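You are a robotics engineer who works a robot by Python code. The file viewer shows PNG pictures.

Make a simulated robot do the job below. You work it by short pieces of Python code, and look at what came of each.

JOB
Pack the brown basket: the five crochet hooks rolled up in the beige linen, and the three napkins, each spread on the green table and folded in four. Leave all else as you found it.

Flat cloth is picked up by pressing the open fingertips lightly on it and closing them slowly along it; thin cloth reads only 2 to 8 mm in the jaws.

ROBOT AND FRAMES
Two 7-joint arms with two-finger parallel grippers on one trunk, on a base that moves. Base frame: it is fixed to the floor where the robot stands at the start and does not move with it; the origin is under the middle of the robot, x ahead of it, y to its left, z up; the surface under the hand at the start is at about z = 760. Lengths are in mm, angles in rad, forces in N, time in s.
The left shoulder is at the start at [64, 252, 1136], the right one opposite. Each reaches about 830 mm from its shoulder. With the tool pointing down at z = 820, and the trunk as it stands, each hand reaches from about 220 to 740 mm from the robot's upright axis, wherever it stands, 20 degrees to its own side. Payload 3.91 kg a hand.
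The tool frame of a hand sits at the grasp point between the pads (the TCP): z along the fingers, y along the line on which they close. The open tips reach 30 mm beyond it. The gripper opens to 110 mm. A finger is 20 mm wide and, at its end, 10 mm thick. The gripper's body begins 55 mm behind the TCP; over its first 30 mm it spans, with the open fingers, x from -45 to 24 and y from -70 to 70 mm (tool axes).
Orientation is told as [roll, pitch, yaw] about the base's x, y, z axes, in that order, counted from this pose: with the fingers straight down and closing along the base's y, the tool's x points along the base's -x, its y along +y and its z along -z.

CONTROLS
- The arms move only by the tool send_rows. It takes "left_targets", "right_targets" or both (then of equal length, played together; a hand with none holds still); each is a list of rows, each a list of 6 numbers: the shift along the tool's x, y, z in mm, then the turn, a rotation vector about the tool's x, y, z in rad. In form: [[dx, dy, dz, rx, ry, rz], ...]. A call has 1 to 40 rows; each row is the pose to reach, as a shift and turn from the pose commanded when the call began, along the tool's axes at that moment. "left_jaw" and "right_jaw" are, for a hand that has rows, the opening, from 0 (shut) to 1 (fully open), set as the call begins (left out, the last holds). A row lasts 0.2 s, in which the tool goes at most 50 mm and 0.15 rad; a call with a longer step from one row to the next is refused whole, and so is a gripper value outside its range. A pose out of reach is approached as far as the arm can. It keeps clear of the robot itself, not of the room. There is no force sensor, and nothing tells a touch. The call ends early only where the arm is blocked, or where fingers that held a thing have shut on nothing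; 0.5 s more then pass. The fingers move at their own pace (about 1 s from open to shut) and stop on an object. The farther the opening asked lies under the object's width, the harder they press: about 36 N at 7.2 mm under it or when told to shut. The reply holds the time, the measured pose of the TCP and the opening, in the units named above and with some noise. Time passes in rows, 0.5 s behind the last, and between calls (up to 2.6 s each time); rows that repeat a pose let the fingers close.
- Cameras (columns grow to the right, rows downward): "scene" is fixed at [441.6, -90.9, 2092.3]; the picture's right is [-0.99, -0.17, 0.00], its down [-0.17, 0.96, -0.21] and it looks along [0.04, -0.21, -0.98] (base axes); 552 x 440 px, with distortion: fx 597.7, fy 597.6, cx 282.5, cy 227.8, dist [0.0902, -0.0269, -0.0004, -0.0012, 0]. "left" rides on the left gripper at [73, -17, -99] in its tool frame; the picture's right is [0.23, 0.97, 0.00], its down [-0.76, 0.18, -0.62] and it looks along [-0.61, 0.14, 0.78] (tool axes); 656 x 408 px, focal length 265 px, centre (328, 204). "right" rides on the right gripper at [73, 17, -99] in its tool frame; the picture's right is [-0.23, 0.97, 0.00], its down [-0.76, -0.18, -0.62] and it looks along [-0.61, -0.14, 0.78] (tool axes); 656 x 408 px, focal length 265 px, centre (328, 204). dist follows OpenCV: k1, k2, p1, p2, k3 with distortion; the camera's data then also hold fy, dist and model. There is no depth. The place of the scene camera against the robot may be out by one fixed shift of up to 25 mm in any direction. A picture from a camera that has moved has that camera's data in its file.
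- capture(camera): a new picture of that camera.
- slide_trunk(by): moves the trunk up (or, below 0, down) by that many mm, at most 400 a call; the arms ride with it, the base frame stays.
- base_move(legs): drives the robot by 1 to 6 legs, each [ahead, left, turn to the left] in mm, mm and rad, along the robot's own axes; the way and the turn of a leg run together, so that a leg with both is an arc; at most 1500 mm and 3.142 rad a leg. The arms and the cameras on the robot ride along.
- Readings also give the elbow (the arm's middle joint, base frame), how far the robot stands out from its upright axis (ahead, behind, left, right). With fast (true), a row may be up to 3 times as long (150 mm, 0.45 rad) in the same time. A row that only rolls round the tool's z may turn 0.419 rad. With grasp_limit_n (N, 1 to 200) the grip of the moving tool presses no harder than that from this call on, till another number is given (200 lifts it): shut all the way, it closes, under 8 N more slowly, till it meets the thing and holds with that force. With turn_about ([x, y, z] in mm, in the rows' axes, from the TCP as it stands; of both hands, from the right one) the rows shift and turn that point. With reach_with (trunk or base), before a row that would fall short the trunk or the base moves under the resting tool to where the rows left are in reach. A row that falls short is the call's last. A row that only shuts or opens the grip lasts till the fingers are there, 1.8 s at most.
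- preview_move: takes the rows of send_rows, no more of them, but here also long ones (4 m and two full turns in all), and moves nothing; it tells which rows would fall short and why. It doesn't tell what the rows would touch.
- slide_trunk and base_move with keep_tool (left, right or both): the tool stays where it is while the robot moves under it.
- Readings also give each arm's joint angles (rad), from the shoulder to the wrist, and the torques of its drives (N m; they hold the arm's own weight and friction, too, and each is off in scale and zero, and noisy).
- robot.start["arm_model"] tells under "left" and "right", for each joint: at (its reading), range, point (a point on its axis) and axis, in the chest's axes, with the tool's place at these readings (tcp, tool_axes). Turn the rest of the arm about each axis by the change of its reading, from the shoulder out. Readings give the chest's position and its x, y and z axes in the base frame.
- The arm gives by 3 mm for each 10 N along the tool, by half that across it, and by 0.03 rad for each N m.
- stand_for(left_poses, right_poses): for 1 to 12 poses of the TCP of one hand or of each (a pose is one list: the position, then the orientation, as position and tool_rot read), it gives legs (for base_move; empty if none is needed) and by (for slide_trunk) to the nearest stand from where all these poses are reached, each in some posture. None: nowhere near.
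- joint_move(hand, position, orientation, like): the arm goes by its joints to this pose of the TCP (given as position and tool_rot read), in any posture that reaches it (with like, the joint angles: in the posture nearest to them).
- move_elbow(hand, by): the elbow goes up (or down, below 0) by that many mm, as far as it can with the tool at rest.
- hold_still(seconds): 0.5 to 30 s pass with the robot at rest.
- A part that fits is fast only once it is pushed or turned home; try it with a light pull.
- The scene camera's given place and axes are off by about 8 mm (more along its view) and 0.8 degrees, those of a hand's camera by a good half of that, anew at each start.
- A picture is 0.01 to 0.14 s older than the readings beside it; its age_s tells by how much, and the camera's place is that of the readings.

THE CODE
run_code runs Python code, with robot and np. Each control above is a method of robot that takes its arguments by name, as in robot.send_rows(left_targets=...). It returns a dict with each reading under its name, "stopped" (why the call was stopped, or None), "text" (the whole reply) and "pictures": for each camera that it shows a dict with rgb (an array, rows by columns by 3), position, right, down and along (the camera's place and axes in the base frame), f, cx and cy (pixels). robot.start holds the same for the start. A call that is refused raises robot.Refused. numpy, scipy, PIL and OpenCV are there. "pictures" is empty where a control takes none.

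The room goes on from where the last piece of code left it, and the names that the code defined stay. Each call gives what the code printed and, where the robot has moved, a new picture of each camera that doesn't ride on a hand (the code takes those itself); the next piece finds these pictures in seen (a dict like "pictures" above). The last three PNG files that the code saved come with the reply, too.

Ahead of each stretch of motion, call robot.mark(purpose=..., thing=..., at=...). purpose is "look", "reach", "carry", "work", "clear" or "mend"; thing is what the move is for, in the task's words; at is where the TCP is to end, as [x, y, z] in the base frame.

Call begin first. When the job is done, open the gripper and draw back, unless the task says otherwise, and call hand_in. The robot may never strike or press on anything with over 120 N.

Request:
begin()

```text
The code runs in /workdir/runs/start0.
time_s: 0.0
left_position: [485.3, -12.9, 954.4]
left_tool_rot: [0.003, 0.007, 0.006]
left_gripper_width: 110.0
left_joint angles: [1.936, 0.169, -1.415, 1.552, 1.471, -1.71, 1.374]
left_joint torques: [17.2, -0.98, 5.47, 0.87, 0.25, 0.14, -0.15]
left_elbow: [396.1, 278.9, 1106.0]
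right_position: [296.8, -367.1, 941.6]
right_tool_rot: [-0.004, -0.007, -0.002]
right_gripper_width: 110.0
right_joint angles: [0.569, 1.827, -0.239, 2.505, 1.611, -1.285, 0.887]
right_joint torques: [7.46, 8.6, 3.26, -0.58, -0.07, -0.1, 0.02]
right_elbow: [85.1, -575.9, 1216.1]
trunk travel left (down, up): [-400.0, 115.0]
robot x, y, heading: [-2.8, -2.0, 0.003]
stands out: [530.0, 290.0, 340.0, 650.0]
chest position: [46.3, 0.2, 1145.2]
chest axes: [[0.8923, 0.0, -0.4514], [0.0, 1.0, 0.0], [0.4514, 0.0, 0.8923]]
at 0 s; pictures: scene
```

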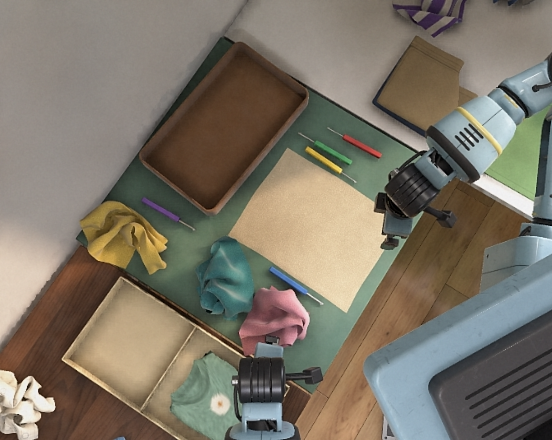

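```python
import json, os
from PIL import Image
print(robot.start.keys())
for k,v in robot.start.items():
    if k not in('pictures',): print(k, v)
for c in ['scene','left','right']:
    r=robot.capture(camera=c)
    p=r['pictures'][c]
    print(c,{k:v for k,v in p.items() if k!='rgb'})
    im=Image.fromarray(p['rgb'])
    s=3 if c=='scene' else 2
    im.resize((im.width*s,im.height*s),Image.LANCZOS).save(c+'.png')
```

```text
dict_keys(['stopped', 'text', 'time_s', 'left_position', 'left_tool_rot', 'left_gripper_width', 'left_joint angles', 'left_joint torques', 'left_elbow', 'right_position', 'right_tool_rot', 'right_gripper_width', 'right_joint angles', 'right_joint torques', 'right_elbow', 'trunk travel left (down, up)', 'robot x, y, heading', 'stands out', 'chest position', 'chest axes', 'pictures', 'arm_model'])
stopped None
text time_s: 0.0
left_position: [485.3, -12.9, 954.4]
left_tool_rot: [0.003, 0.007, 0.006]
left_gripper_width: 110.0
left_joint angles: [1.936, 0.169, -1.415, 1.552, 1.471, -1.71, 1.374]
left_joint torques: [17.2, -0.98, 5.47, 0.87, 0.25, 0.14, -0.15]
left_elbow: [396.1, 278.9, 1106.0]
right_position: [296.8, -367.1, 941.6]
right_tool_rot: [-0.004, -0.007, -0.002]
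right_gripper_width: 110.0
right_joint angles: [0.569, 1.827, -0.239, 2.505, 1.611, -1.285, 0.887]
right_joint torques: [7.46, 8.6, 3.26, -0.58, -0.07, -0.1, 0.02]
right_elbow: [85.1, -575.9, 1216.1]
trunk travel left (down, up): [-400.0, 115.0]
robot x, y, heading: [-2.8, -2.0, 0.003]
stands out: [530.0, 290.0, 340.0, 650.0]
chest position: [46.3, 0.2, 1145.2]
chest axes: [[0.8923, 0.0, -0.4514], [0.0, 1.0, 0.0], [0.4514, 0.0, 0.8923]]
time_s 0.0
left_position [485.3, -12.9, 954.4]
left_tool_rot [0.003, 0.007, 0.006]
left_gripper_width 110.0
left_joint angles [1.936, 0.169, -1.415, 1.552, 1.471, -1.71, 1.374]
left_joint torques [17.2, -0.98, 5.47, 0.87, 0.25, 0.14, -0.15]
left_elbow [396.1, 278.9, 1106.0]
right_position [296.8, -367.1, 941.6]
right_tool_rot [-0.004, -0.007, -0.002]
right_gripper_width 110.0
right_joint angles [0.569, 1.827, -0.239, 2.505, 1.611, -1.285, 0.887]
right_joint torques [7.46, 8.6, 3.26, -0.58, -0.07, -0.1, 0.02]
right_elbow [85.1, -575.9, 1216.1]
trunk travel left (down, up) [-400.0, 115.0]
robot x, y, heading [-2.8, -2.0, 0.003]
stands out [530.0, 290.0, 340.0, 650.0]
chest position [46.3, 0.2, 1145.2]
chest axes [[0.8923, 0.0, -0.4514], [0.0, 1.0, 0.0], [0.4514, 0.0, 0.8923]]
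arm_model {'left': {'at': [1.93522, 0.1693, -1.41633, 1.55142, 1.47114, -1.7099, 1.3734], 'range': [[-1.15192, 2.96706], [-0.40143, 2.56563], [-2.56563, 2.56563], [0.03491, 2.51327], [-2.86234, 2.86234], [-2.00713, 2.00713], [-3.00197, 3.00197]], 'point': [[20.0, 182.0, 0.0], [20.0, 252.0, 0.0], [112.0, 268.8, 35.1], [329.5, 278.8, 123.0], [368.7, 189.1, 154.1], [393.5, -13.7, 197.9], [418.0, -13.5, 148.6]], 'axis': [[0.0, -1.0, 0.0], [-0.3564, 0.0, 0.9343], [-0.921, -0.1684, -0.3513], [0.3764, -0.1517, -0.914], [-0.1185, 0.9705, -0.2099], [-0.8769, -0.2014, -0.4365], [-0.445, -0.0035, 0.8955]], 'slides': [False, False, False, False, False, False, False], 'tcp': [478.0, -13.0, 27.7], 'tool_axes': [[-0.8955, -0.0054, -0.445], [-0.0064, 1.0, 0.0008], [0.445, 0.0035, -0.8955]]}, 'right': {'at': [0.56968, 1.82736, -0.23946, 2.50455, 1.61094, -1.28474, 0.8861], 'range': [[-1.15192, 2.96706], [-0.40143, 2.56563], [-2.56563, 2.56563], [0.03491, 2.51327], [-2.86234, 2.86234], [-2.00713, 2.00713], [-3.00197, 3.00197]], 'point': [[20.0, -182.0, 0.0], [20.0, -252.0, 0.0], [6.3, -348.6, 21.3], [2.7, -575.7, 81.0], [88.9, -521.5, 95.3], [228.9, -366.6, 100.5], [254.0, -366.7, 51.6]], 'axis': [[0.0, -1.0, 0.0], [-0.8421, 0.0, -0.5393], [-0.1368, -0.9673, 0.2136], [-0.3071, 0.2465, 0.9192], [0.6702, 0.7418, 0.025], [0.6874, -0.6331, 0.3558], [0.4576, -0.0029, -0.8892]], 'slides': [False, False, False, False, False, False, False], 'tcp': [315.8, -367.1, -68.4], 'tool_axes': [[-0.8892, 0.0009, -0.4576], [0.0021, 1.0, -0.0022], [0.4576, -0.0029, -0.8892]]}}
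scene {'position': array([ 441.6,  -90.9, 2092.3]), 'right': array([-0.9851, -0.1721,  0.    ]), 'down': array([-0.1683,  0.9635, -0.2082]), 'along': array([ 0.0358, -0.2051, -0.9781]), 'f': 597.7, 'cx': 282.5, 'cy': 227.8, 'fy': 597.6, 'dist': array([ 0.0902, -0.0269, -0.0004, -0.0012,  0.    ]), 'model': 'radial', 'age_s': 0.088}
left {'position': array([ 412.8,  -31.1, 1053.7]), 'right': array([-0.232 ,  0.9727,  0.005 ]), 'down': array([0.7656, 0.1794, 0.6178]), 'along': array([ 0.6   ,  0.1472, -0.7862]), 'f': 265.1, 'cx': 328.0, 'cy': 204.0, 'age_s': 0.024}
right {'position': array([ 222.8, -349.6, 1040.1]), 'right': array([ 0.2285,  0.9735, -0.0019]), 'down': array([ 0.7575, -0.1765,  0.6286]), 'along': array([ 0.6116, -0.145 , -0.7777]), 'f': 265.1, 'cx': 328.0, 'cy': 204.0, 'age_s': 0.037}
at 0 s; pictures: scene.png, left.png, right.png
```

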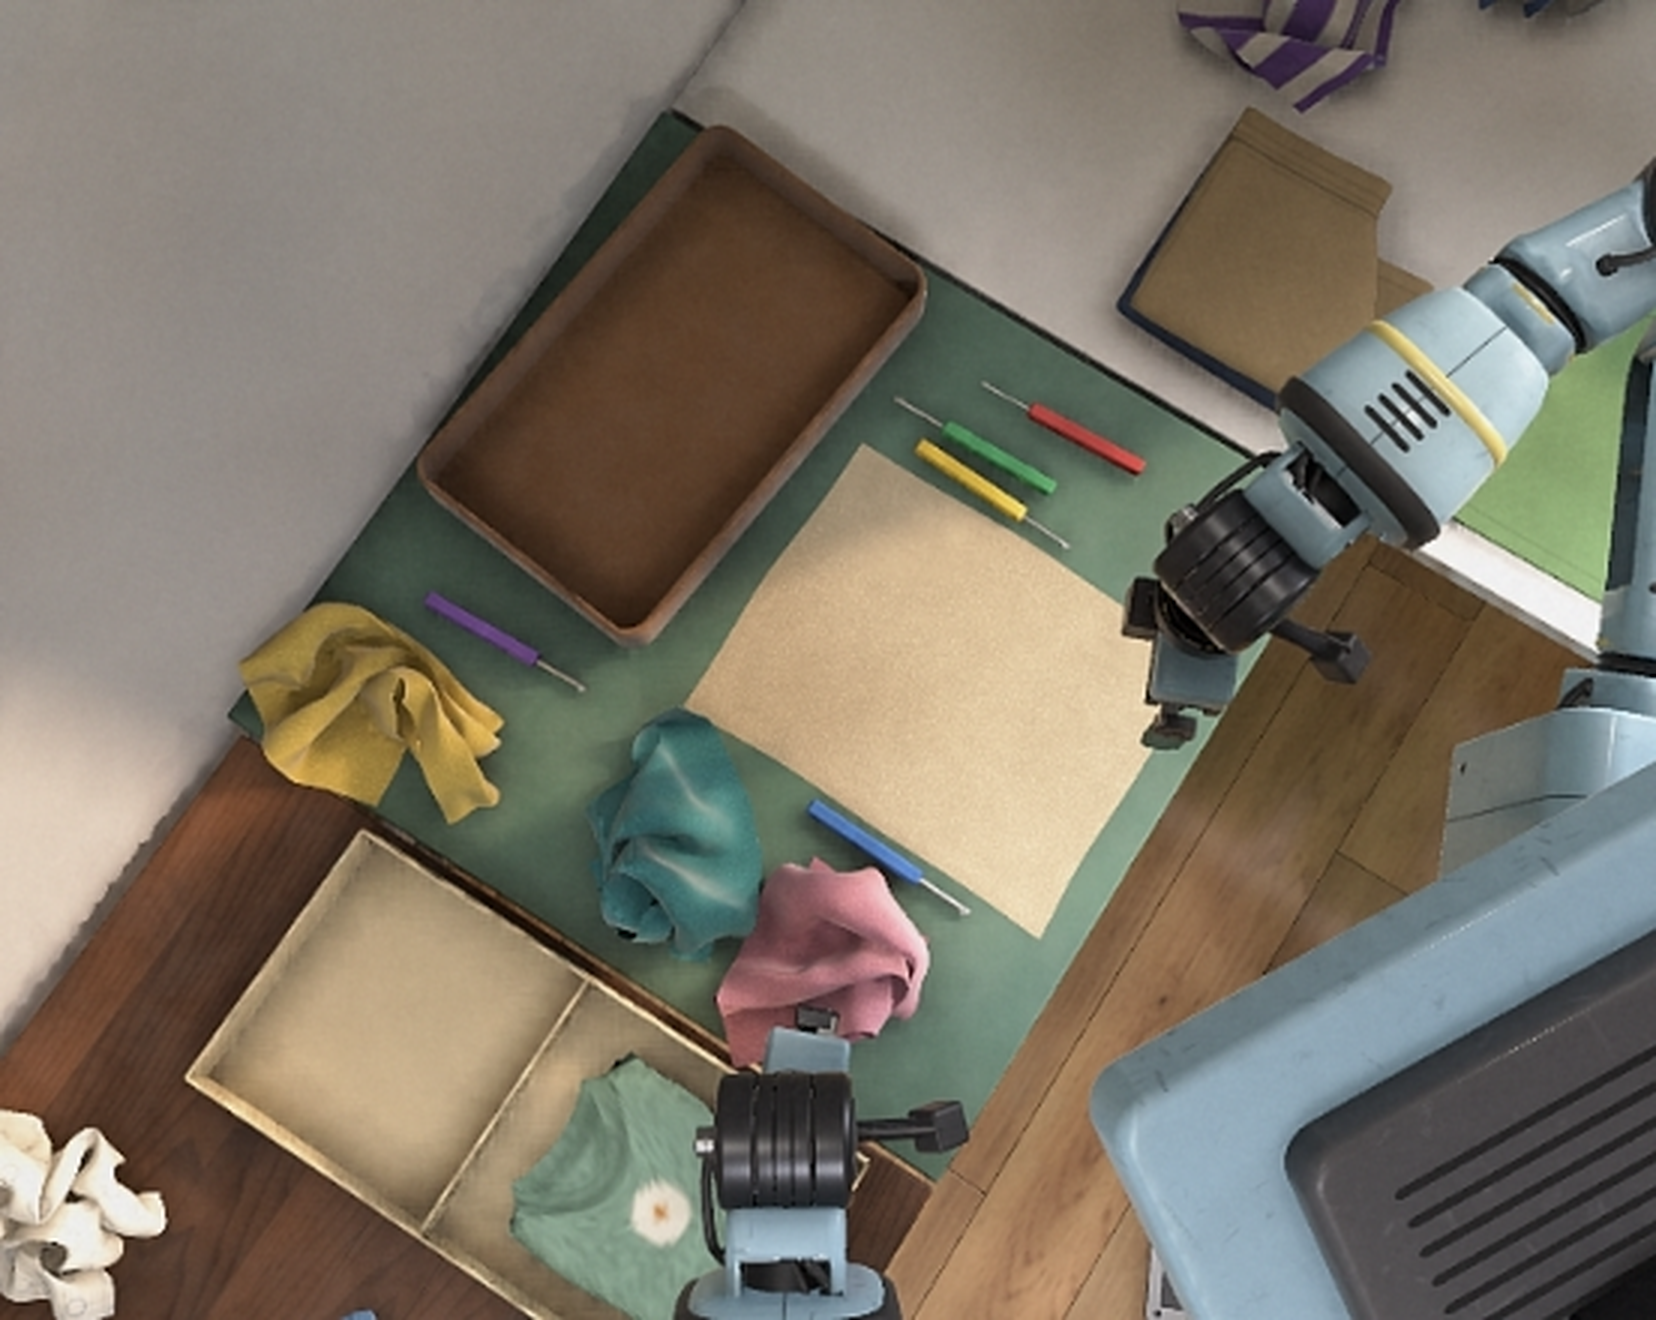

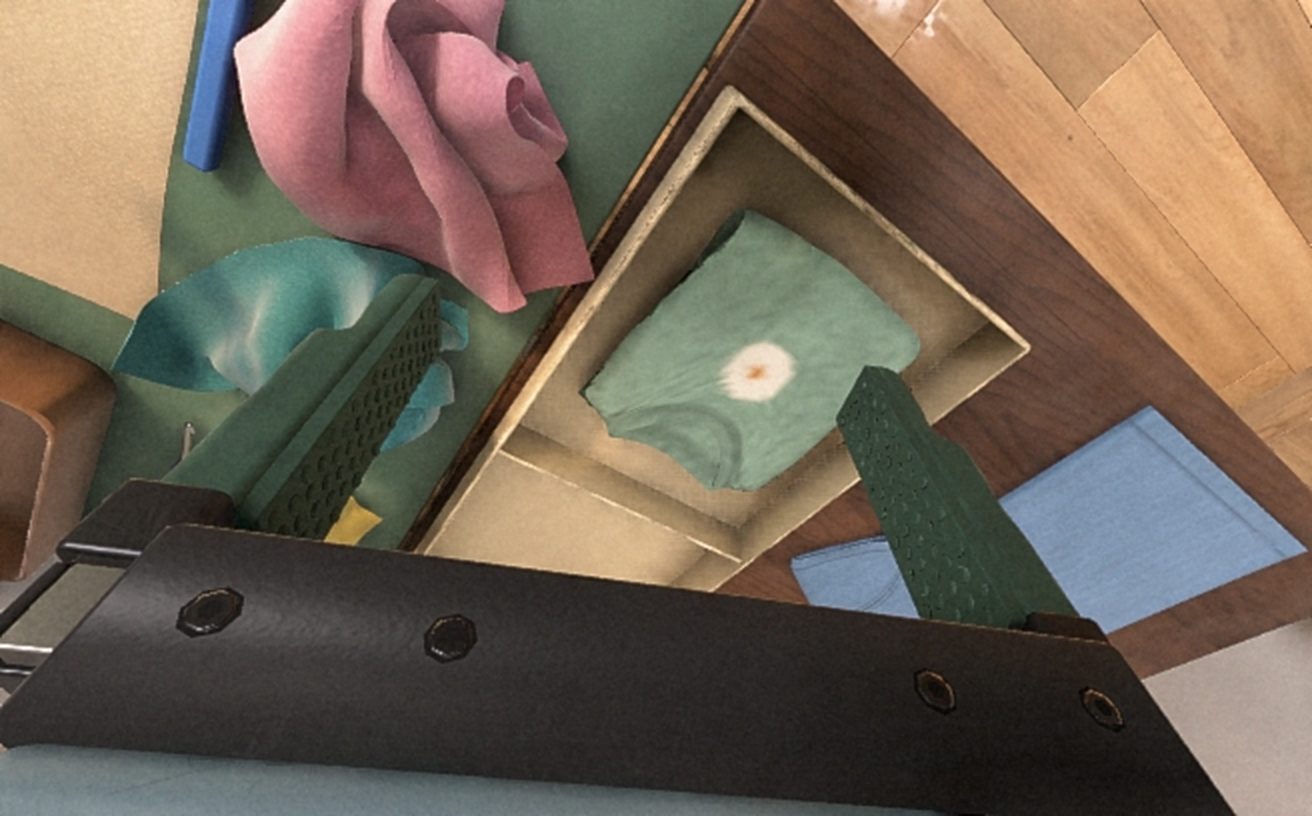

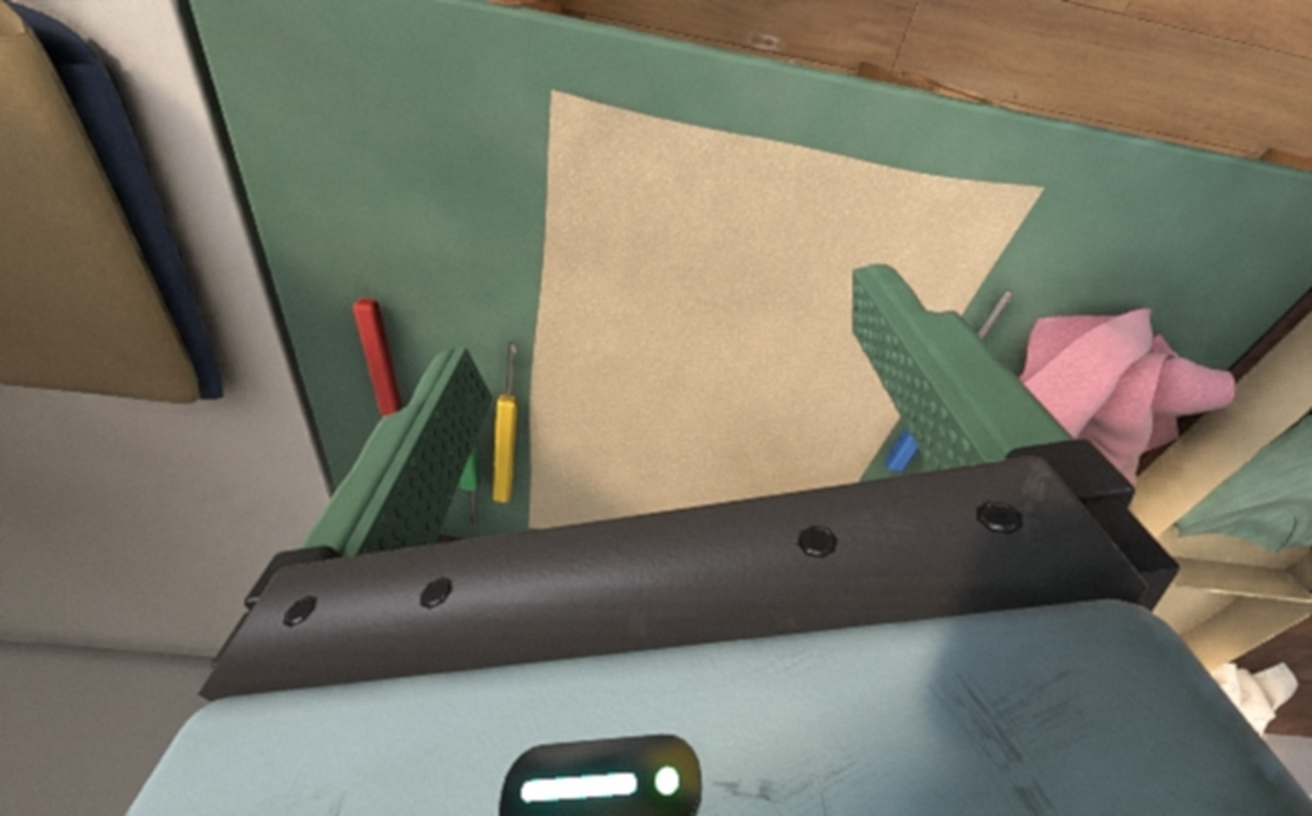

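```python
import cv2
from scipy.spatial.transform import Rotation as Rot
from PIL import ImageDraw
np.set_printoptions(precision=1,suppress=True,linewidth=150)
def camR(p): return np.stack([p['right'],p['down'],p['along']],1)
def Kmat(p): return np.array([[p['f'],0,p['cx']],[0,p.get('fy',p['f']),p['cy']],[0,0,1.]])
def proj(p,P):
    P=np.asarray(P,float).reshape(-1,3)
    Q=(P-p['position'])@camR(p)
    x=Q[:,0]/Q[:,2]; y=Q[:,1]/Q[:,2]
    if 'dist' in p:
        k1,k2,p1,p2,k3=p['dist']; r2=x*x+y*y
        f=1+k1*r2+k2*r2**2+k3*r2**3
        x,y=x*f+2*p1*x*y+p2*(r2+2*x*x), y*f+p1*(r2+2*y*y)+2*p2*x*y
    uv=np.stack([x*p['f']+p['cx'],y*p.get('fy',p['f'])+p['cy']],1)
    uv[Q[:,2]<=1]=-1e4
    return uv
def ray(p,u,v):
    if 'dist' in p:
        x,y=cv2.undistortPoints(np.array([[[u,v]]],float),Kmat(p),np.array(p['dist'],float))[0,0]
    else: x,y=(u-p['cx'])/p['f'],(v-p['cy'])/p['f']
    d=camR(p)@np.array([x,y,1.]); return d/np.linalg.norm(d)
def hit(p,u,v,z):
    d=ray(p,u,v); return p['position']+d*(z-p['position'][2])/d[2]
def tri(obs):
    A=np.zeros((3,3));b=np.zeros(3)
    for p,u,v in obs:
        d=ray(p,u,v); M=np.eye(3)-np.outer(d,d); A+=M;b+=M@p['position']
    X=np.linalg.solve(A,b)
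    res=[np.linalg.norm(np.cross(X-p['position'],ray(p,u,v))) for p,u,v in obs]
    return X,res
S0=robot.capture(camera='scene')['pictures']['scene']
L0=robot.capture(camera='left')['pictures']['left']
R0=robot.capture(camera='right')['pictures']['right']
def s3(u,v): return ((u+.5)/3-.5,(v+.5)/3-.5)
def s2(u,v): return ((u+.5)/2-.5,(v+.5)/2-.5)
for n,(u,v) in dict(tabA=(668,112),tabB=(230,715),tabC=(935,1180),tabD=(1240,452),tabE=(1240,690),lin1=(864,444),lin2=(684,708),lin3=(1039,939)).items():
    print(n,hit(S0,*s3(u,v),760))
print('R lin', hit(R0,*s2(552,90),760), hit(R0,*s2(1044,187),760))
print(tri([(S0,*s3(1039,939)),(R0,*s2(1044,187))]))
print(tri([(S0,*s3(1143,467)),(R0,*s2(366,302))]))
print(tri([(S0,*s3(1068,547)),(R0,*s2(513,344))]))
print(tri([(S0,*s3(968,912)),(R0,*s2(1009,294))]))
print(tri([(S0,*s3(813,806)),(R0,*s2(896,464)),(L0,*s2(200,163))]))
print(tri([(R0,*s2(896,464)),(L0,*s2(200,163))]))
print(tri([(S0,*s3(583,689)),(L0,*s2(190,425))]))
```

```text
tabA [ 714.7 -810.1  760. ]
tabB [ 942.3 -267.5  760. ]
tabC [367.3 -24.9 760. ]
tabD [ 222.4 -604.5  760. ]
tabE [ 197.8 -417.   760. ]
lin1 [ 511.4 -561.4  760. ]
lin2 [ 609.8 -330.9  760. ]
lin3 [ 319.3 -205.7  760. ]
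R lin [ 249.8 -405.6  760. ] [ 347.1 -177.5  760. ]
(array([ 325.4, -203.4,  804.6]), [np.float64(2.444916219869705), np.float64(2.4449162198697225)])
(array([ 309.2, -553. ,  783.4]), [np.float64(20.498691466544237), np.float64(20.49869146654423)])
(array([ 349.5, -475.6,  802.2]), [np.float64(16.992821691224652), np.float64(16.992821691224762)])
(array([ 376.1, -211.7,  806.5]), [np.float64(0.11604950163664289), np.float64(0.11604950163676647)])
(array([ 515.9, -251.8,  773.1]), [np.float64(25.82145671667043), np.float64(5.5066752000944295), np.float64(22.195258144465086)])
(array([ 533.9, -241.4,  760.9]), [np.float64(0.02233104907105099), np.float64(0.022331049071098428)])
(array([ 702.3, -310.5,  769.4]), [np.float64(25.64562385145823), np.float64(25.645623851458442)])
at 0 s; pictures: none, as the robot has not moved
```

```python
def cap(c,n=1):
    ps=[robot.capture(camera=c)['pictures'][c] for i in range(n)]
    p=dict(ps[-1])
    p['rgb']=np.mean([q['rgb'].astype(float) for q in ps],0).round().astype(np.uint8)
    for k in ['position','right','down','along']: p[k]=np.mean([q[k] for q in ps],0)
    return p
def crop(p,box,s,name,pts=None,step=10,gamma=1.0):
    x0,y0,x1,y1=box
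    a=p['rgb']
    if gamma!=1: a=(255*(a/255.)**gamma).astype(np.uint8)
    im=Image.fromarray(a).crop(box).resize(((x1-x0)*s,(y1-y0)*s),Image.BICUBIC)
    d=ImageDraw.Draw(im)
    for x in range((x0//step+1)*step,x1,step):
        X=(x-x0+.5)*s; d.line([X,0,X,8],fill='white'); 
        if x%(2*step)==0: d.text((X-8,10),str(x),fill='white')
    for y in range((y0//step+1)*step,y1,step):
        Y=(y-y0+.5)*s; d.line([0,Y,8,Y],fill='white'); 
        if y%(2*step)==0: d.text((10,Y-5),str(y),fill='white')
    if pts is not None:
        for u,v in pts:
            X=(u-x0+.5)*s;Y=(v-y0+.5)*s
            d.line([X-6,Y,X+6,Y],fill='red');d.line([X,Y-6,X,Y+6],fill='red')
    im.save(name)
S0=cap('scene',5);L0=cap('left',4);R0=cap('right',4)
crop(S0,(200,100,430,400),5,'a.png')
crop(L0,(0,0,380,290),4,'b.png')
crop(R0,(150,0,656,300),3,'c.png')
```

```text
at 0 s; pictures: a.png, b.png, c.png
```

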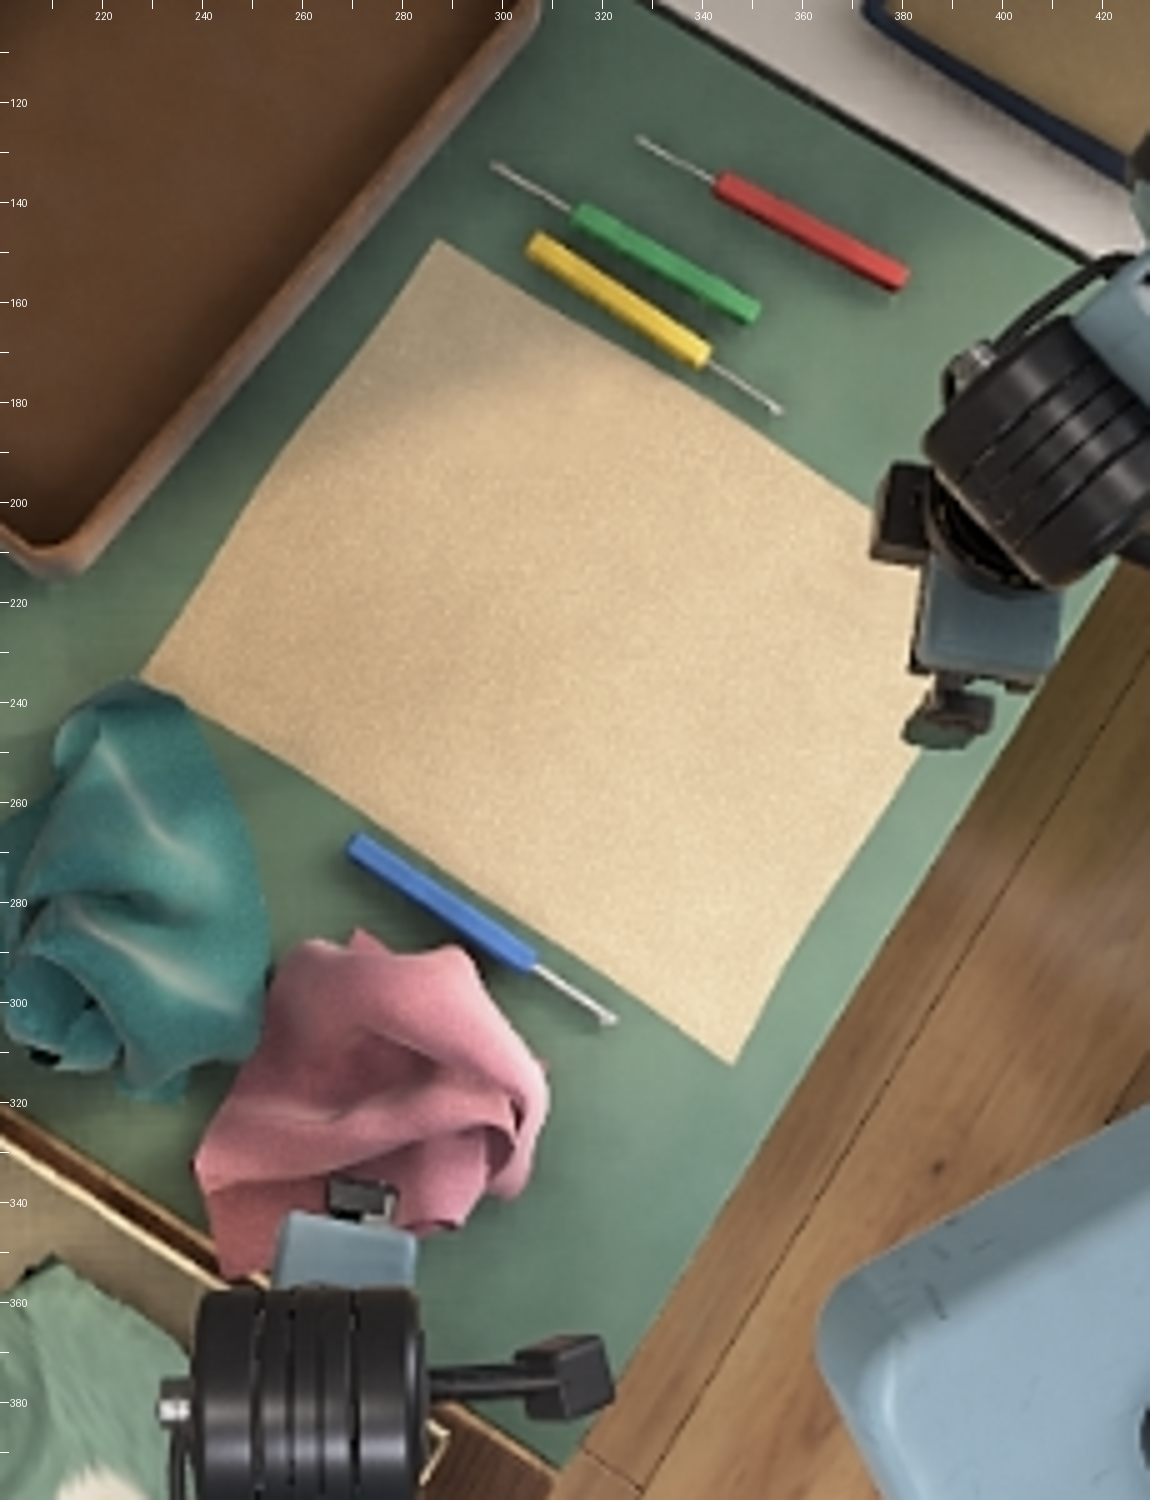

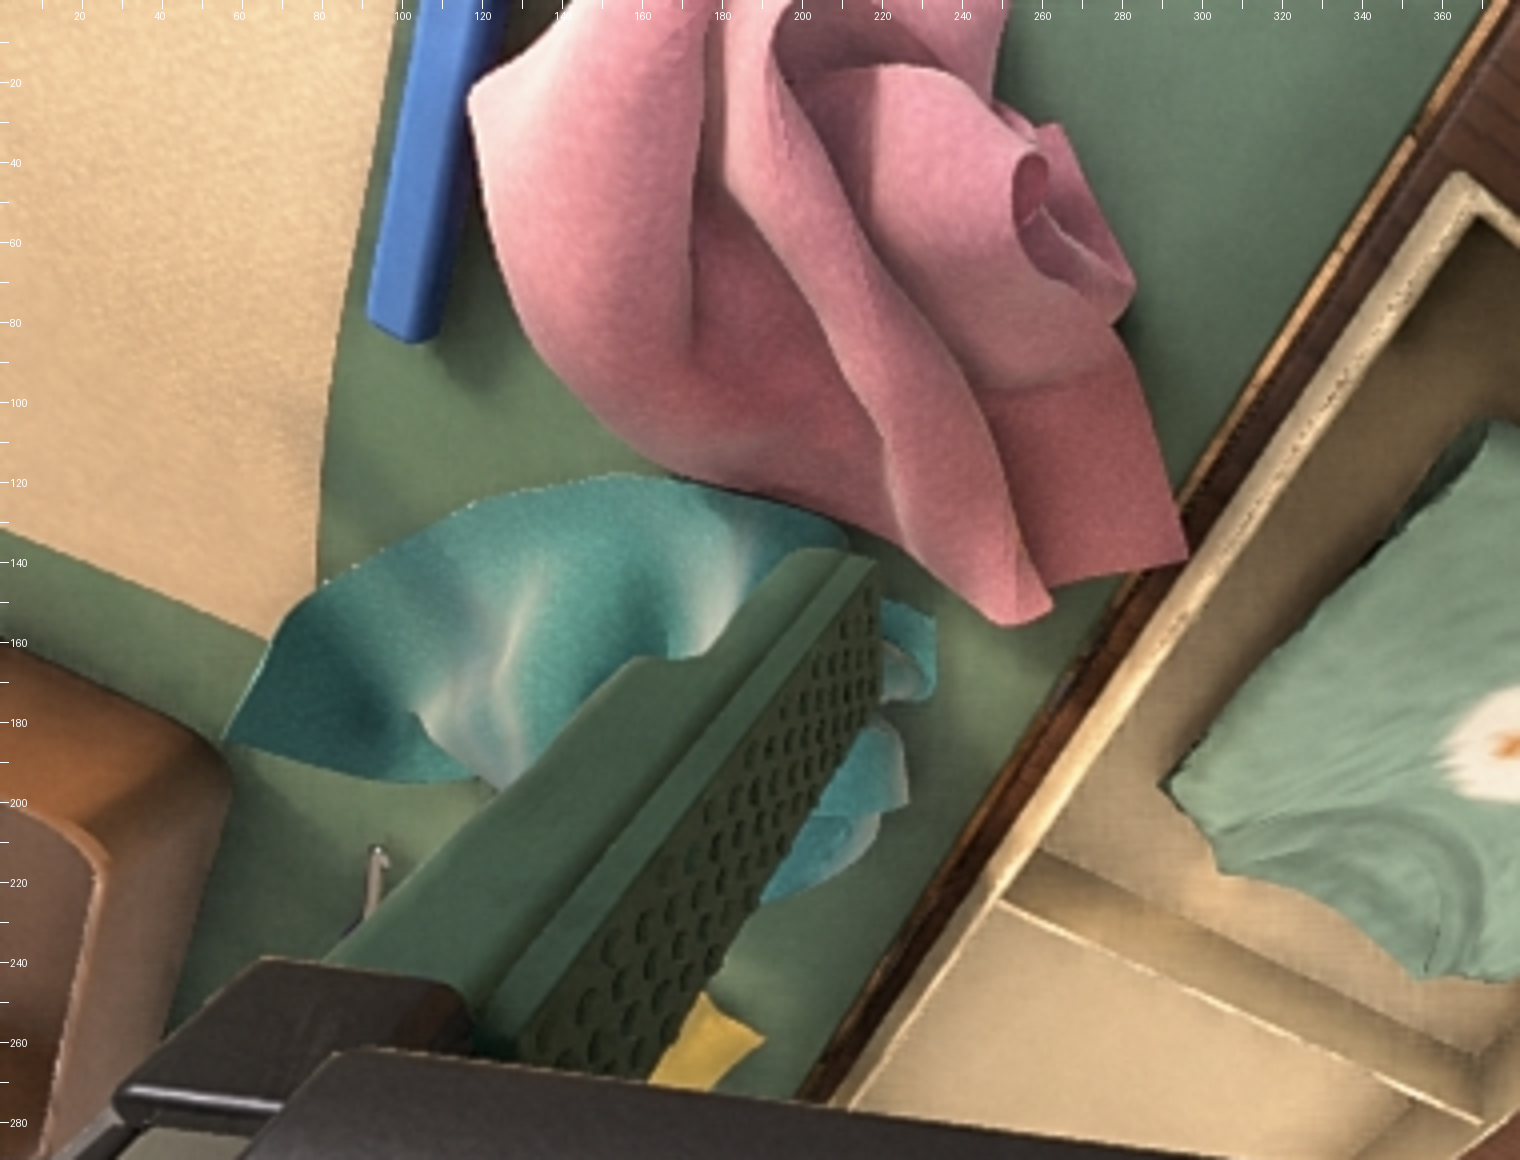

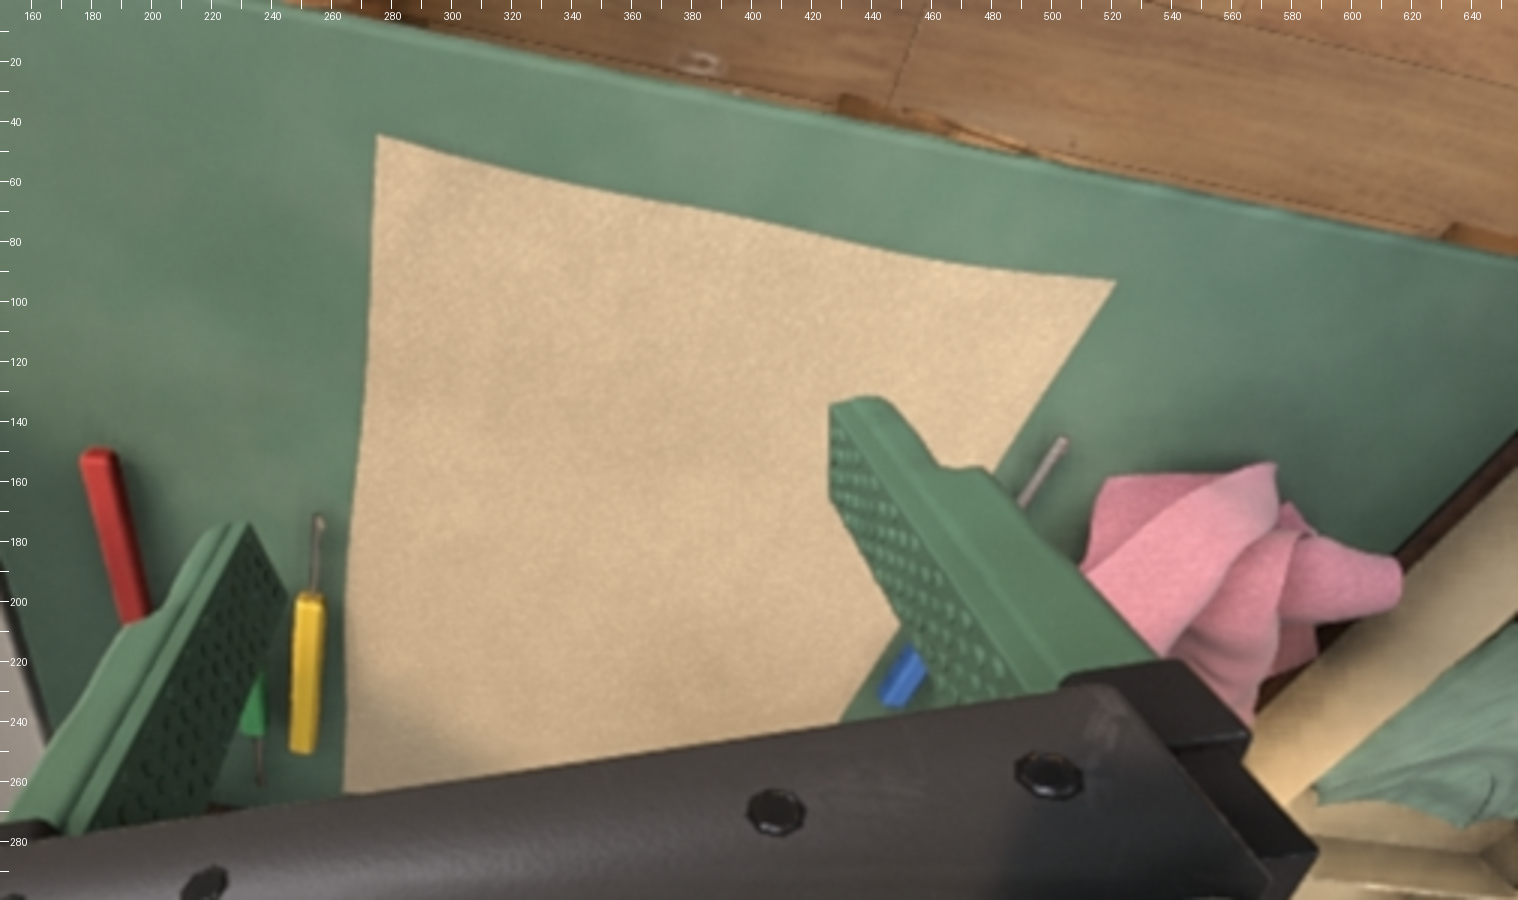

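```python
from scipy.optimize import least_squares
A=lambda X,Y:(200+X/5-.5,100+Y/5-.5)
B=lambda X,Y:(X/4-.5,Y/4-.5)
C=lambda X,Y:(150+X/3-.5,Y/3-.5)
def adj(p,x):
    q=dict(p); q['position']=p['position']+x[:3]
    M=Rot.from_rotvec(x[3:6]).as_matrix()
    for k in['right','down','along']: q[k]=M@p[k]
    return q
pts=[ # (obs, height above table, sigma)
({'s':A(734,1066),'r':C(1117,281)},1,1),
({'s':A(616,1020),'r':C(1065,437)},6,2),
({'s':A(353,842),'r':C(893,703),'l':B(400,333)},9,3),
({'s':A(782,411),'r':C(319,514)},6,2),
({'s':A(707,360),'r':C(310,597)},9,3),
({'s':A(532,241),'r':C(302,752)},9,3),
({'s':A(904,281),'r':C(99,453)},9,3),
({'s':A(577,212),'r':C(253,733)},9,3),
({'s':A(492,163),'r':C(260,785)},6,2),
({'s':s3(584,690),'l':B(378,847)},6,2),
({'s':s3(588,981),'l':B(997,900)},70,100),
({'s':s3(424,1234),'l':s2(741,561)},70,100),
({'s':s3(450,823),'l':B(765,1040)},5,30),
({'s':s3(661,1211),'l':s2(757,373)},25,100),
]
cams={'s':S0,'l':L0,'r':R0}
def fun(x):
    cs={'s':adj(S0,x[0:6]),'l':adj(L0,x[6:12]),'r':adj(R0,x[12:18])}
    zt=x[18]; r=[]
    r+=list(x[0:3]/15)+list(x[3:6]/0.01)+list(x[6:9]/3.5)+list(x[9:12]/0.007)+list(x[12:15]/3.5)+list(x[15:18]/0.007)+[(zt-760)/15]
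    for i,(o,h,s) in enumerate(pts):
        P=x[19+3*i:22+3*i]
        r.append((P[2]-zt-h)/s)
        for k,uv in o.items(): r+=list((proj(cs[k],P)[0]-uv)/(0.5 if k=='s' else 1.0))
    return np.array(r)
x0=np.r_[np.zeros(18),760,np.concatenate([hit(S0,*o['s'],760+h) for o,h,s in pts])]
sol=least_squares(fun,x0,x_scale='jac')
x=sol.x
print(sol.cost); print(x[0:3],x[3:6]*57.3,x[6:9],x[9:12]*57.3,x[12:15],x[15:18]*57.3,x[18]); print(x[19:].reshape(-1,3)); print(sol.fun)
print(np.sqrt(np.diag(np.linalg.inv(sol.jac.T@sol.jac)))[:25])
SX=x[:6].copy(); ZT=x[18]
S=adj(S0,SX)
for n,(u,v) in dict(tabA=(668,112),tabB=(230,715),tabC=(935,1180),tabD=(1240,452),tabE=(1240,690),lin1=(864,444),lin2=(684,708),lin3=(1039,939)).items():
    print(n,hit(S,*s3(u,v),ZT))
print(hit(adj(R0,x[12:18]),*C(377,134),ZT))
```

```text
10.613085515258197
[10.1 20.8 12.1] [ 0.7 -0.6  0.3] [ 1.2 -4.3 -4.2] [-0.1  0.1 -0.4] [-1.7  3.2  3.5] [0.2 0.1 0.5] 760.6562345407317
[[ 344.  -170.4  761.6]
 [ 398.7 -180.3  766.8]
 [ 528.5 -237.5  770.4]
 [ 368.9 -470.   766.3]
 [ 406.7 -488.3  768.4]
 [ 496.8 -530.3  770.8]
 [ 323.4 -540.4  768.8]
 [ 478.4 -548.2  770.7]
 [ 521.8 -566.3  766.5]
 [ 713.7 -295.   767. ]
 [ 661.   -81.3  797.4]
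 [ 735.9  106.7  799.4]
 [ 792.5 -177.3  763.7]
 [ 579.2   66.5  779.5]]
[ 0.7  1.4  0.8  1.2 -1.1  0.5  0.3 -1.2 -1.2 -0.2  0.3 -1.  -0.5  0.9  1.   0.5  0.3  1.3  0.  -0.1 -0.3 -0.4  0.3 -0.3  0.1 -0.1 -0.  -0.  -0.1
  0.3 -0.5 -0.  -0.   0.2  0.1 -0.5 -0.2  0.   0.3 -0.3  0.3 -0.4  0.3 -0.2  0.4  0.2  0.4 -0.1 -0.1  0.1 -0.3 -0.3 -0.3  0.5 -0.6  0.2  0.3  0.
 -0.3  0.4 -0.3 -0.1  0.1 -0.1  0.1  0.1  0.2  0.6 -0.6  0.7  0.5 -0.3  0.1 -0.2  0.2  0.1 -0.3  0.   0.2 -0.3  0.  -0.1 -0.3  0.4 -0.6 -0.3 -0.1
  0.2  0.6 -0.7  0.1]
[ 9.9  9.9 11.5  0.   0.   0.   2.9  3.1  2.8  0.   0.   0.   2.9  3.1  2.8  0.   0.   0.   4.4  3.   3.3  4.4  3.1  3.2  4.5]
tabA [ 744.7 -774.9  760.7]
tabB [ 974.1 -229.8  760.7]
tabC [391.5  12.4 760.7]
tabD [ 249.5 -569.7  760.7]
tabE [ 223.7 -382.3  760.7]
lin1 [ 539.2 -526.3  760.7]
lin2 [ 637.5 -294.8  760.7]
lin3 [ 344.2 -170.   760.7]
[ 247.8 -402.   760.7]
at 0 s; pictures: none, as the robot has not moved
```

```python
TH=np.deg2rad(-22.8)
RT=Rot.from_euler('z',TH).as_matrix()   # table axes in base
def t2b(P): return np.asarray(P,float)@RT.T
def b2t(P): return np.asarray(P,float)@RT
def rect(p,name=None,xr=(300,1050),yr=(-500,250),z=None,s=1.6,pts=None,grid=50,gamma=1.0,lines=None):
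    z=ZT if z is None else z
    H=int((xr[1]-xr[0])*s);W=int((yr[1]-yr[0])*s)
    jj,ii=np.meshgrid(np.arange(W),np.arange(H))
    P=np.stack([xr[1]-(ii+.5)/s,yr[1]-(jj+.5)/s,np.full(ii.shape,z,float)],-1).reshape(-1,3)
    uv=proj(p,t2b(P)).reshape(H,W,2).astype(np.float32)
    a=cv2.remap(p['rgb'],uv[...,0],uv[...,1],cv2.INTER_CUBIC)
    if gamma!=1: a=(255*(a/255.)**gamma).astype(np.uint8)
    if name is None: return a
    im=Image.fromarray(a); d=ImageDraw.Draw(im)
    f=lambda x,y:((yr[1]-y)*s,(xr[1]-x)*s)
    for gx in range(int(np.ceil(xr[0]/grid))*grid,int(xr[1])+1,grid):
        d.text((2,f(gx,0)[1]-5),str(gx),fill='white')
        for gy in range(int(np.ceil(yr[0]/grid))*grid,int(yr[1])+1,grid):
            X,Y=f(gx,gy); d.line([X-3,Y,X+3,Y],fill='white');d.line([X,Y-3,X,Y+3],fill='white')
    for gy in range(int(np.ceil(yr[0]/grid))*grid,int(yr[1])+1,grid):
        d.text((f(0,gy)[0]-10,2),str(gy),fill='white')
    if pts is not None:
        for q in pts:
            X,Y=f(q[0],q[1]); d.ellipse([X-3,Y-3,X+3,Y+3],outline='red')
    if lines is not None:
        for l in lines: d.line([f(q[0],q[1]) for q in l],fill='red')
    im.save(name); return a
rect(S,'a.png',xr=(100,1100),yr=(-700,500),s=1.3,gamma=.8);
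```

```text
at 0 s; pictures: a.png
```

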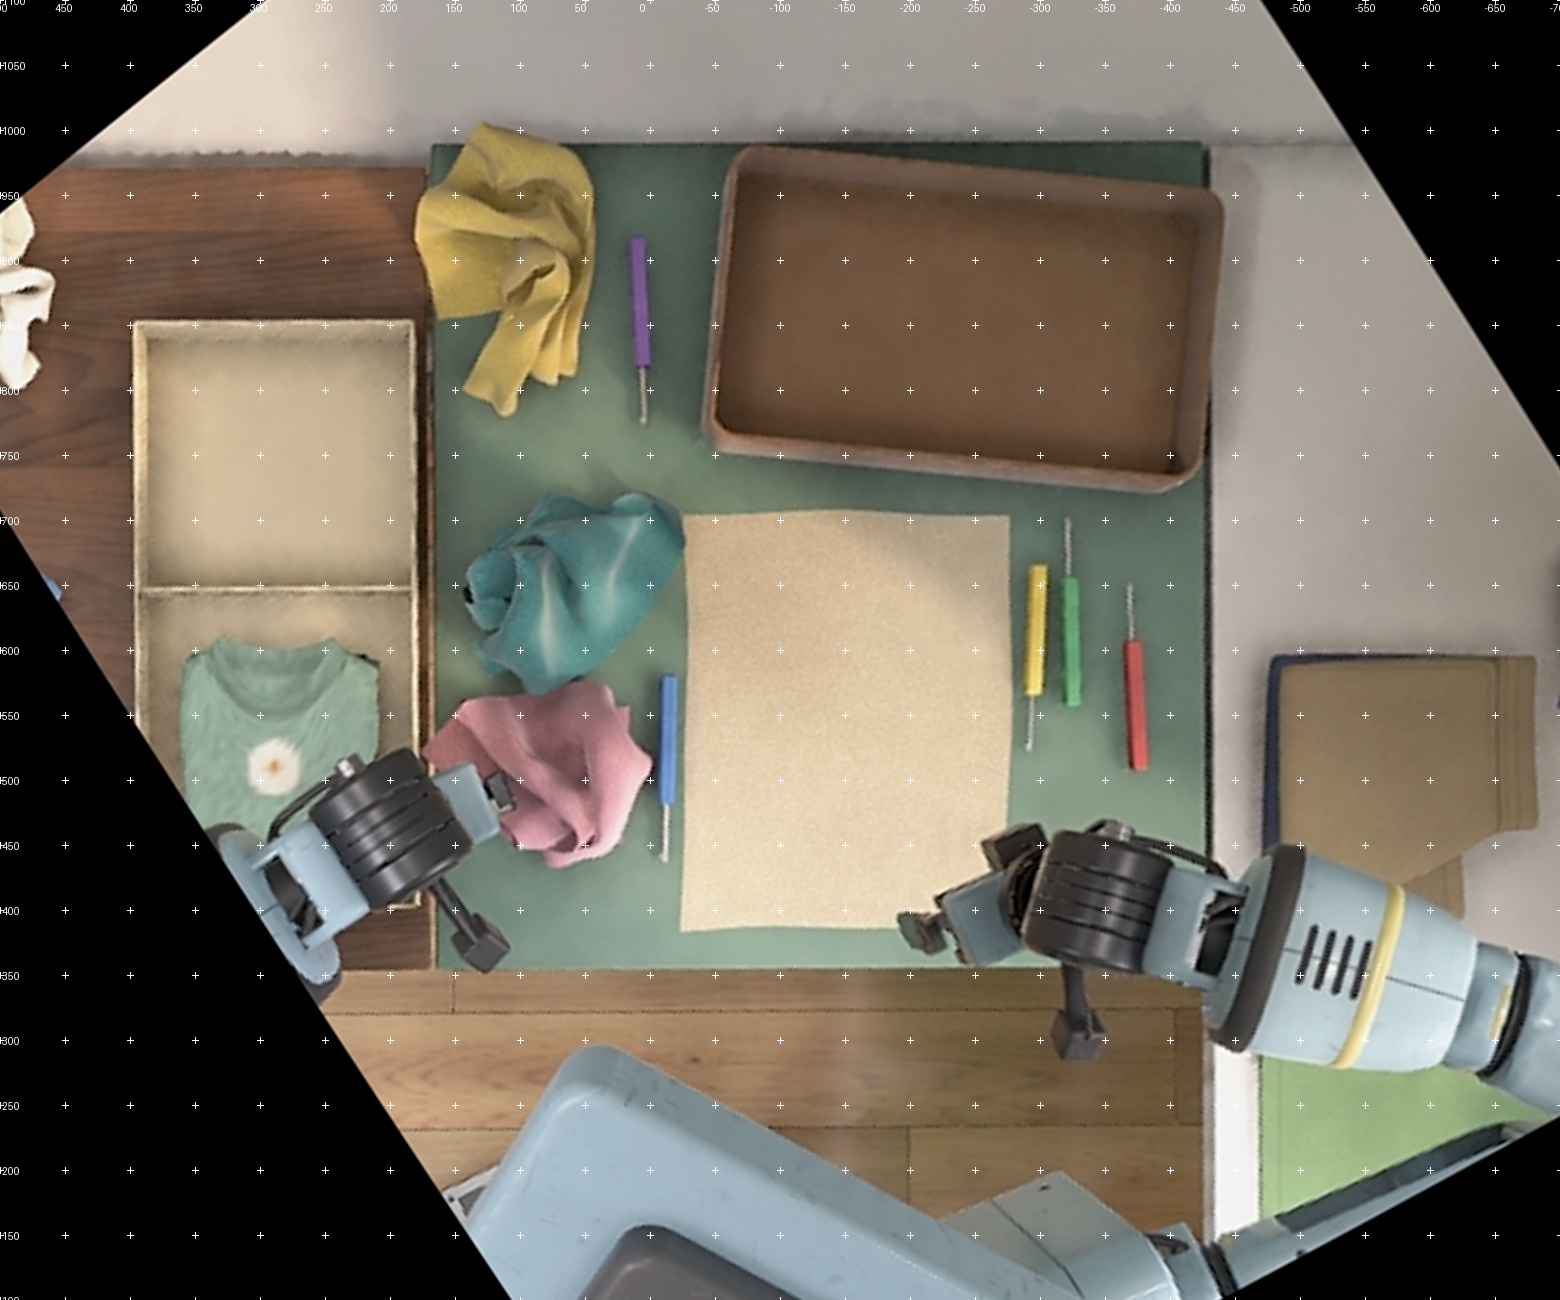

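```python
def P(xt,yt,z,yaw=0,roll=0,pitch=0):
    b=t2b([xt,yt,z]); return [float(b[0]),float(b[1]),float(z),roll,pitch,float(yaw+TH)]
def sf(**k):
    r=robot.stand_for(**k)
    print({a:b for a,b in r.items() if a not in('pictures',)} if isinstance(r,dict) else r)
sf(left_poses=[P(870,8,790)])
sf(left_poses=[P(870,8,790),P(420,-150,790,-1.57)])
sf(right_poses=[P(850,-330,820)])
sf(left_poses=[P(870,8,790),P(400,-50,790)],right_poses=[P(850,-330,820),P(400,-250,790)])
print(hit(S,*s3(1152,1290),200),hit(S,*s3(1152,1290),100),hit(S,*s3(1152,1290),300))
for z in (1200,1400,1600): print(hit(S,*s3(1095,1100),z),hit(S,*s3(1290,1160),z))
crop(S0,(330,300,552,440),6,'a.png')
crop(R0,(200,0,656,110),3,'b.png',gamma=.7)
```

```text
{'stopped': None, 'text': 'legs: [[75.0, -150.0, 0.0], [0.0, 0.0, -1.047]]\nby: -200.0', 'legs': [[75.0, -150.0, 0.0], [0.0, 0.0, -1.047]], 'by': -200.0}
{'stopped': None, 'text': 'legs: [[75.0, -75.0, 0.0], [0.0, 0.0, -1.047]]\nby: -200.0', 'legs': [[75.0, -75.0, 0.0], [0.0, 0.0, -1.047]], 'by': -200.0}
{'stopped': None, 'text': 'legs: [[75.0, -150.0, 0.0], [0.0, 0.0, 0.262]]\nby: -100.0', 'legs': [[75.0, -150.0, 0.0], [0.0, 0.0, 0.262]], 'by': -100.0}
{'stopped': None, 'text': 'legs: None\nby: None', 'legs': None, 'by': None}
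[135.4 111.  200. ] [118.8 120.5 100. ] [152.  101.5 300. ]
[ 340.6  -65.5 1200. ] [ 244.6  -55.  1200. ]
[ 365.2  -66.6 1400. ] [ 290.4  -58.4 1400. ]
[ 389.7  -67.6 1600. ] [ 336.2  -61.7 1600. ]
at 0 s; pictures: scene, a.png, b.png
```

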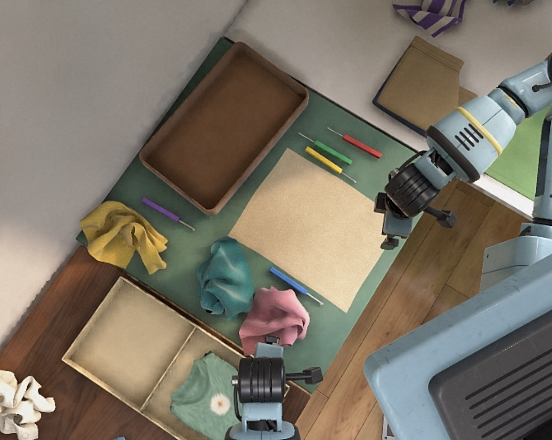

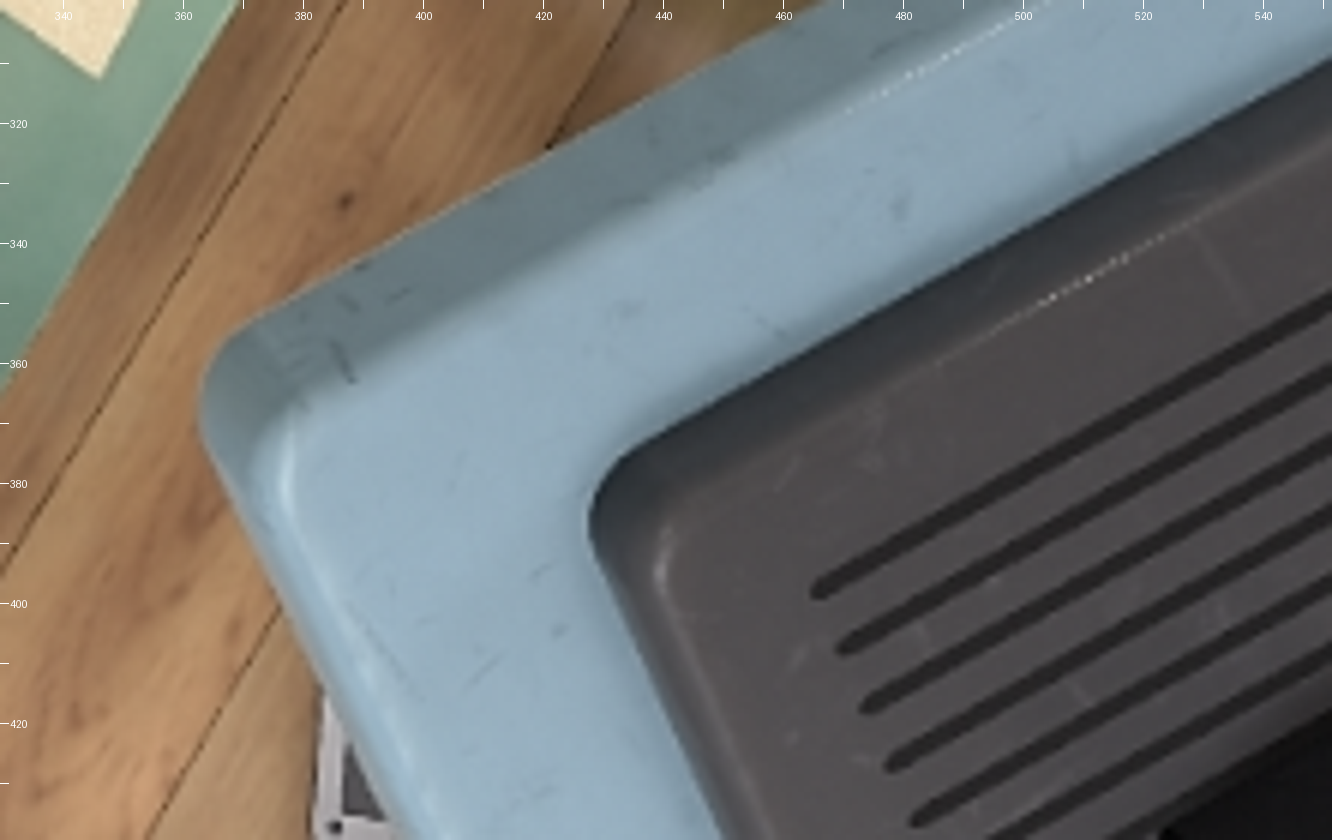

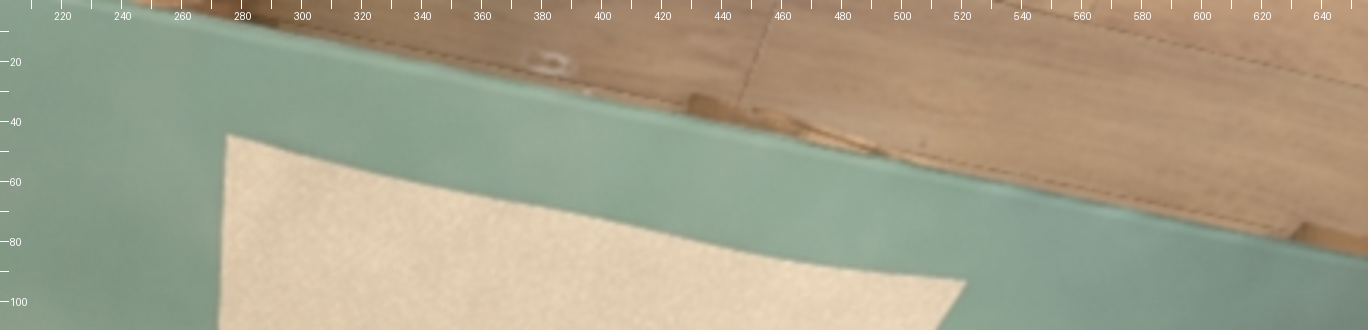

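```python
Rc=adj(R0,x[12:18]); Lc=adj(L0,x[6:12])
X_,r_=tri([(S,*s3(1120,305)),(Rc,*s2(221,397))]); print(b2t(X_),r_)
crop(S0,(360,0,552,300),5,'a.png',gamma=.8)
crop(S0,(60,20,330,300),5,'b.png',gamma=.7)
for z in (0,200,450): print(b2t(hit(S,*s3(1420,550),z)),b2t(hit(S,*s3(1595,655),z)),b2t(hit(S,*s3(1595,600),z)))
```

```text
[ 592.2 -475.4  772.1] [np.float64(1.902127759119684), np.float64(1.9021277591195724)]
[ 211.7 -742.1    0. ] [ -21.9 -739.     0. ] [  10.  -797.9    0. ]
[ 233.7 -661.1  200. ] [  22.4 -658.3  200. ] [  51.2 -711.5  200. ]
[ 261.3 -559.8  450. ] [  77.6 -557.4  450. ] [ 102.7 -603.6  450. ]
at 0 s; pictures: a.png, b.png
```

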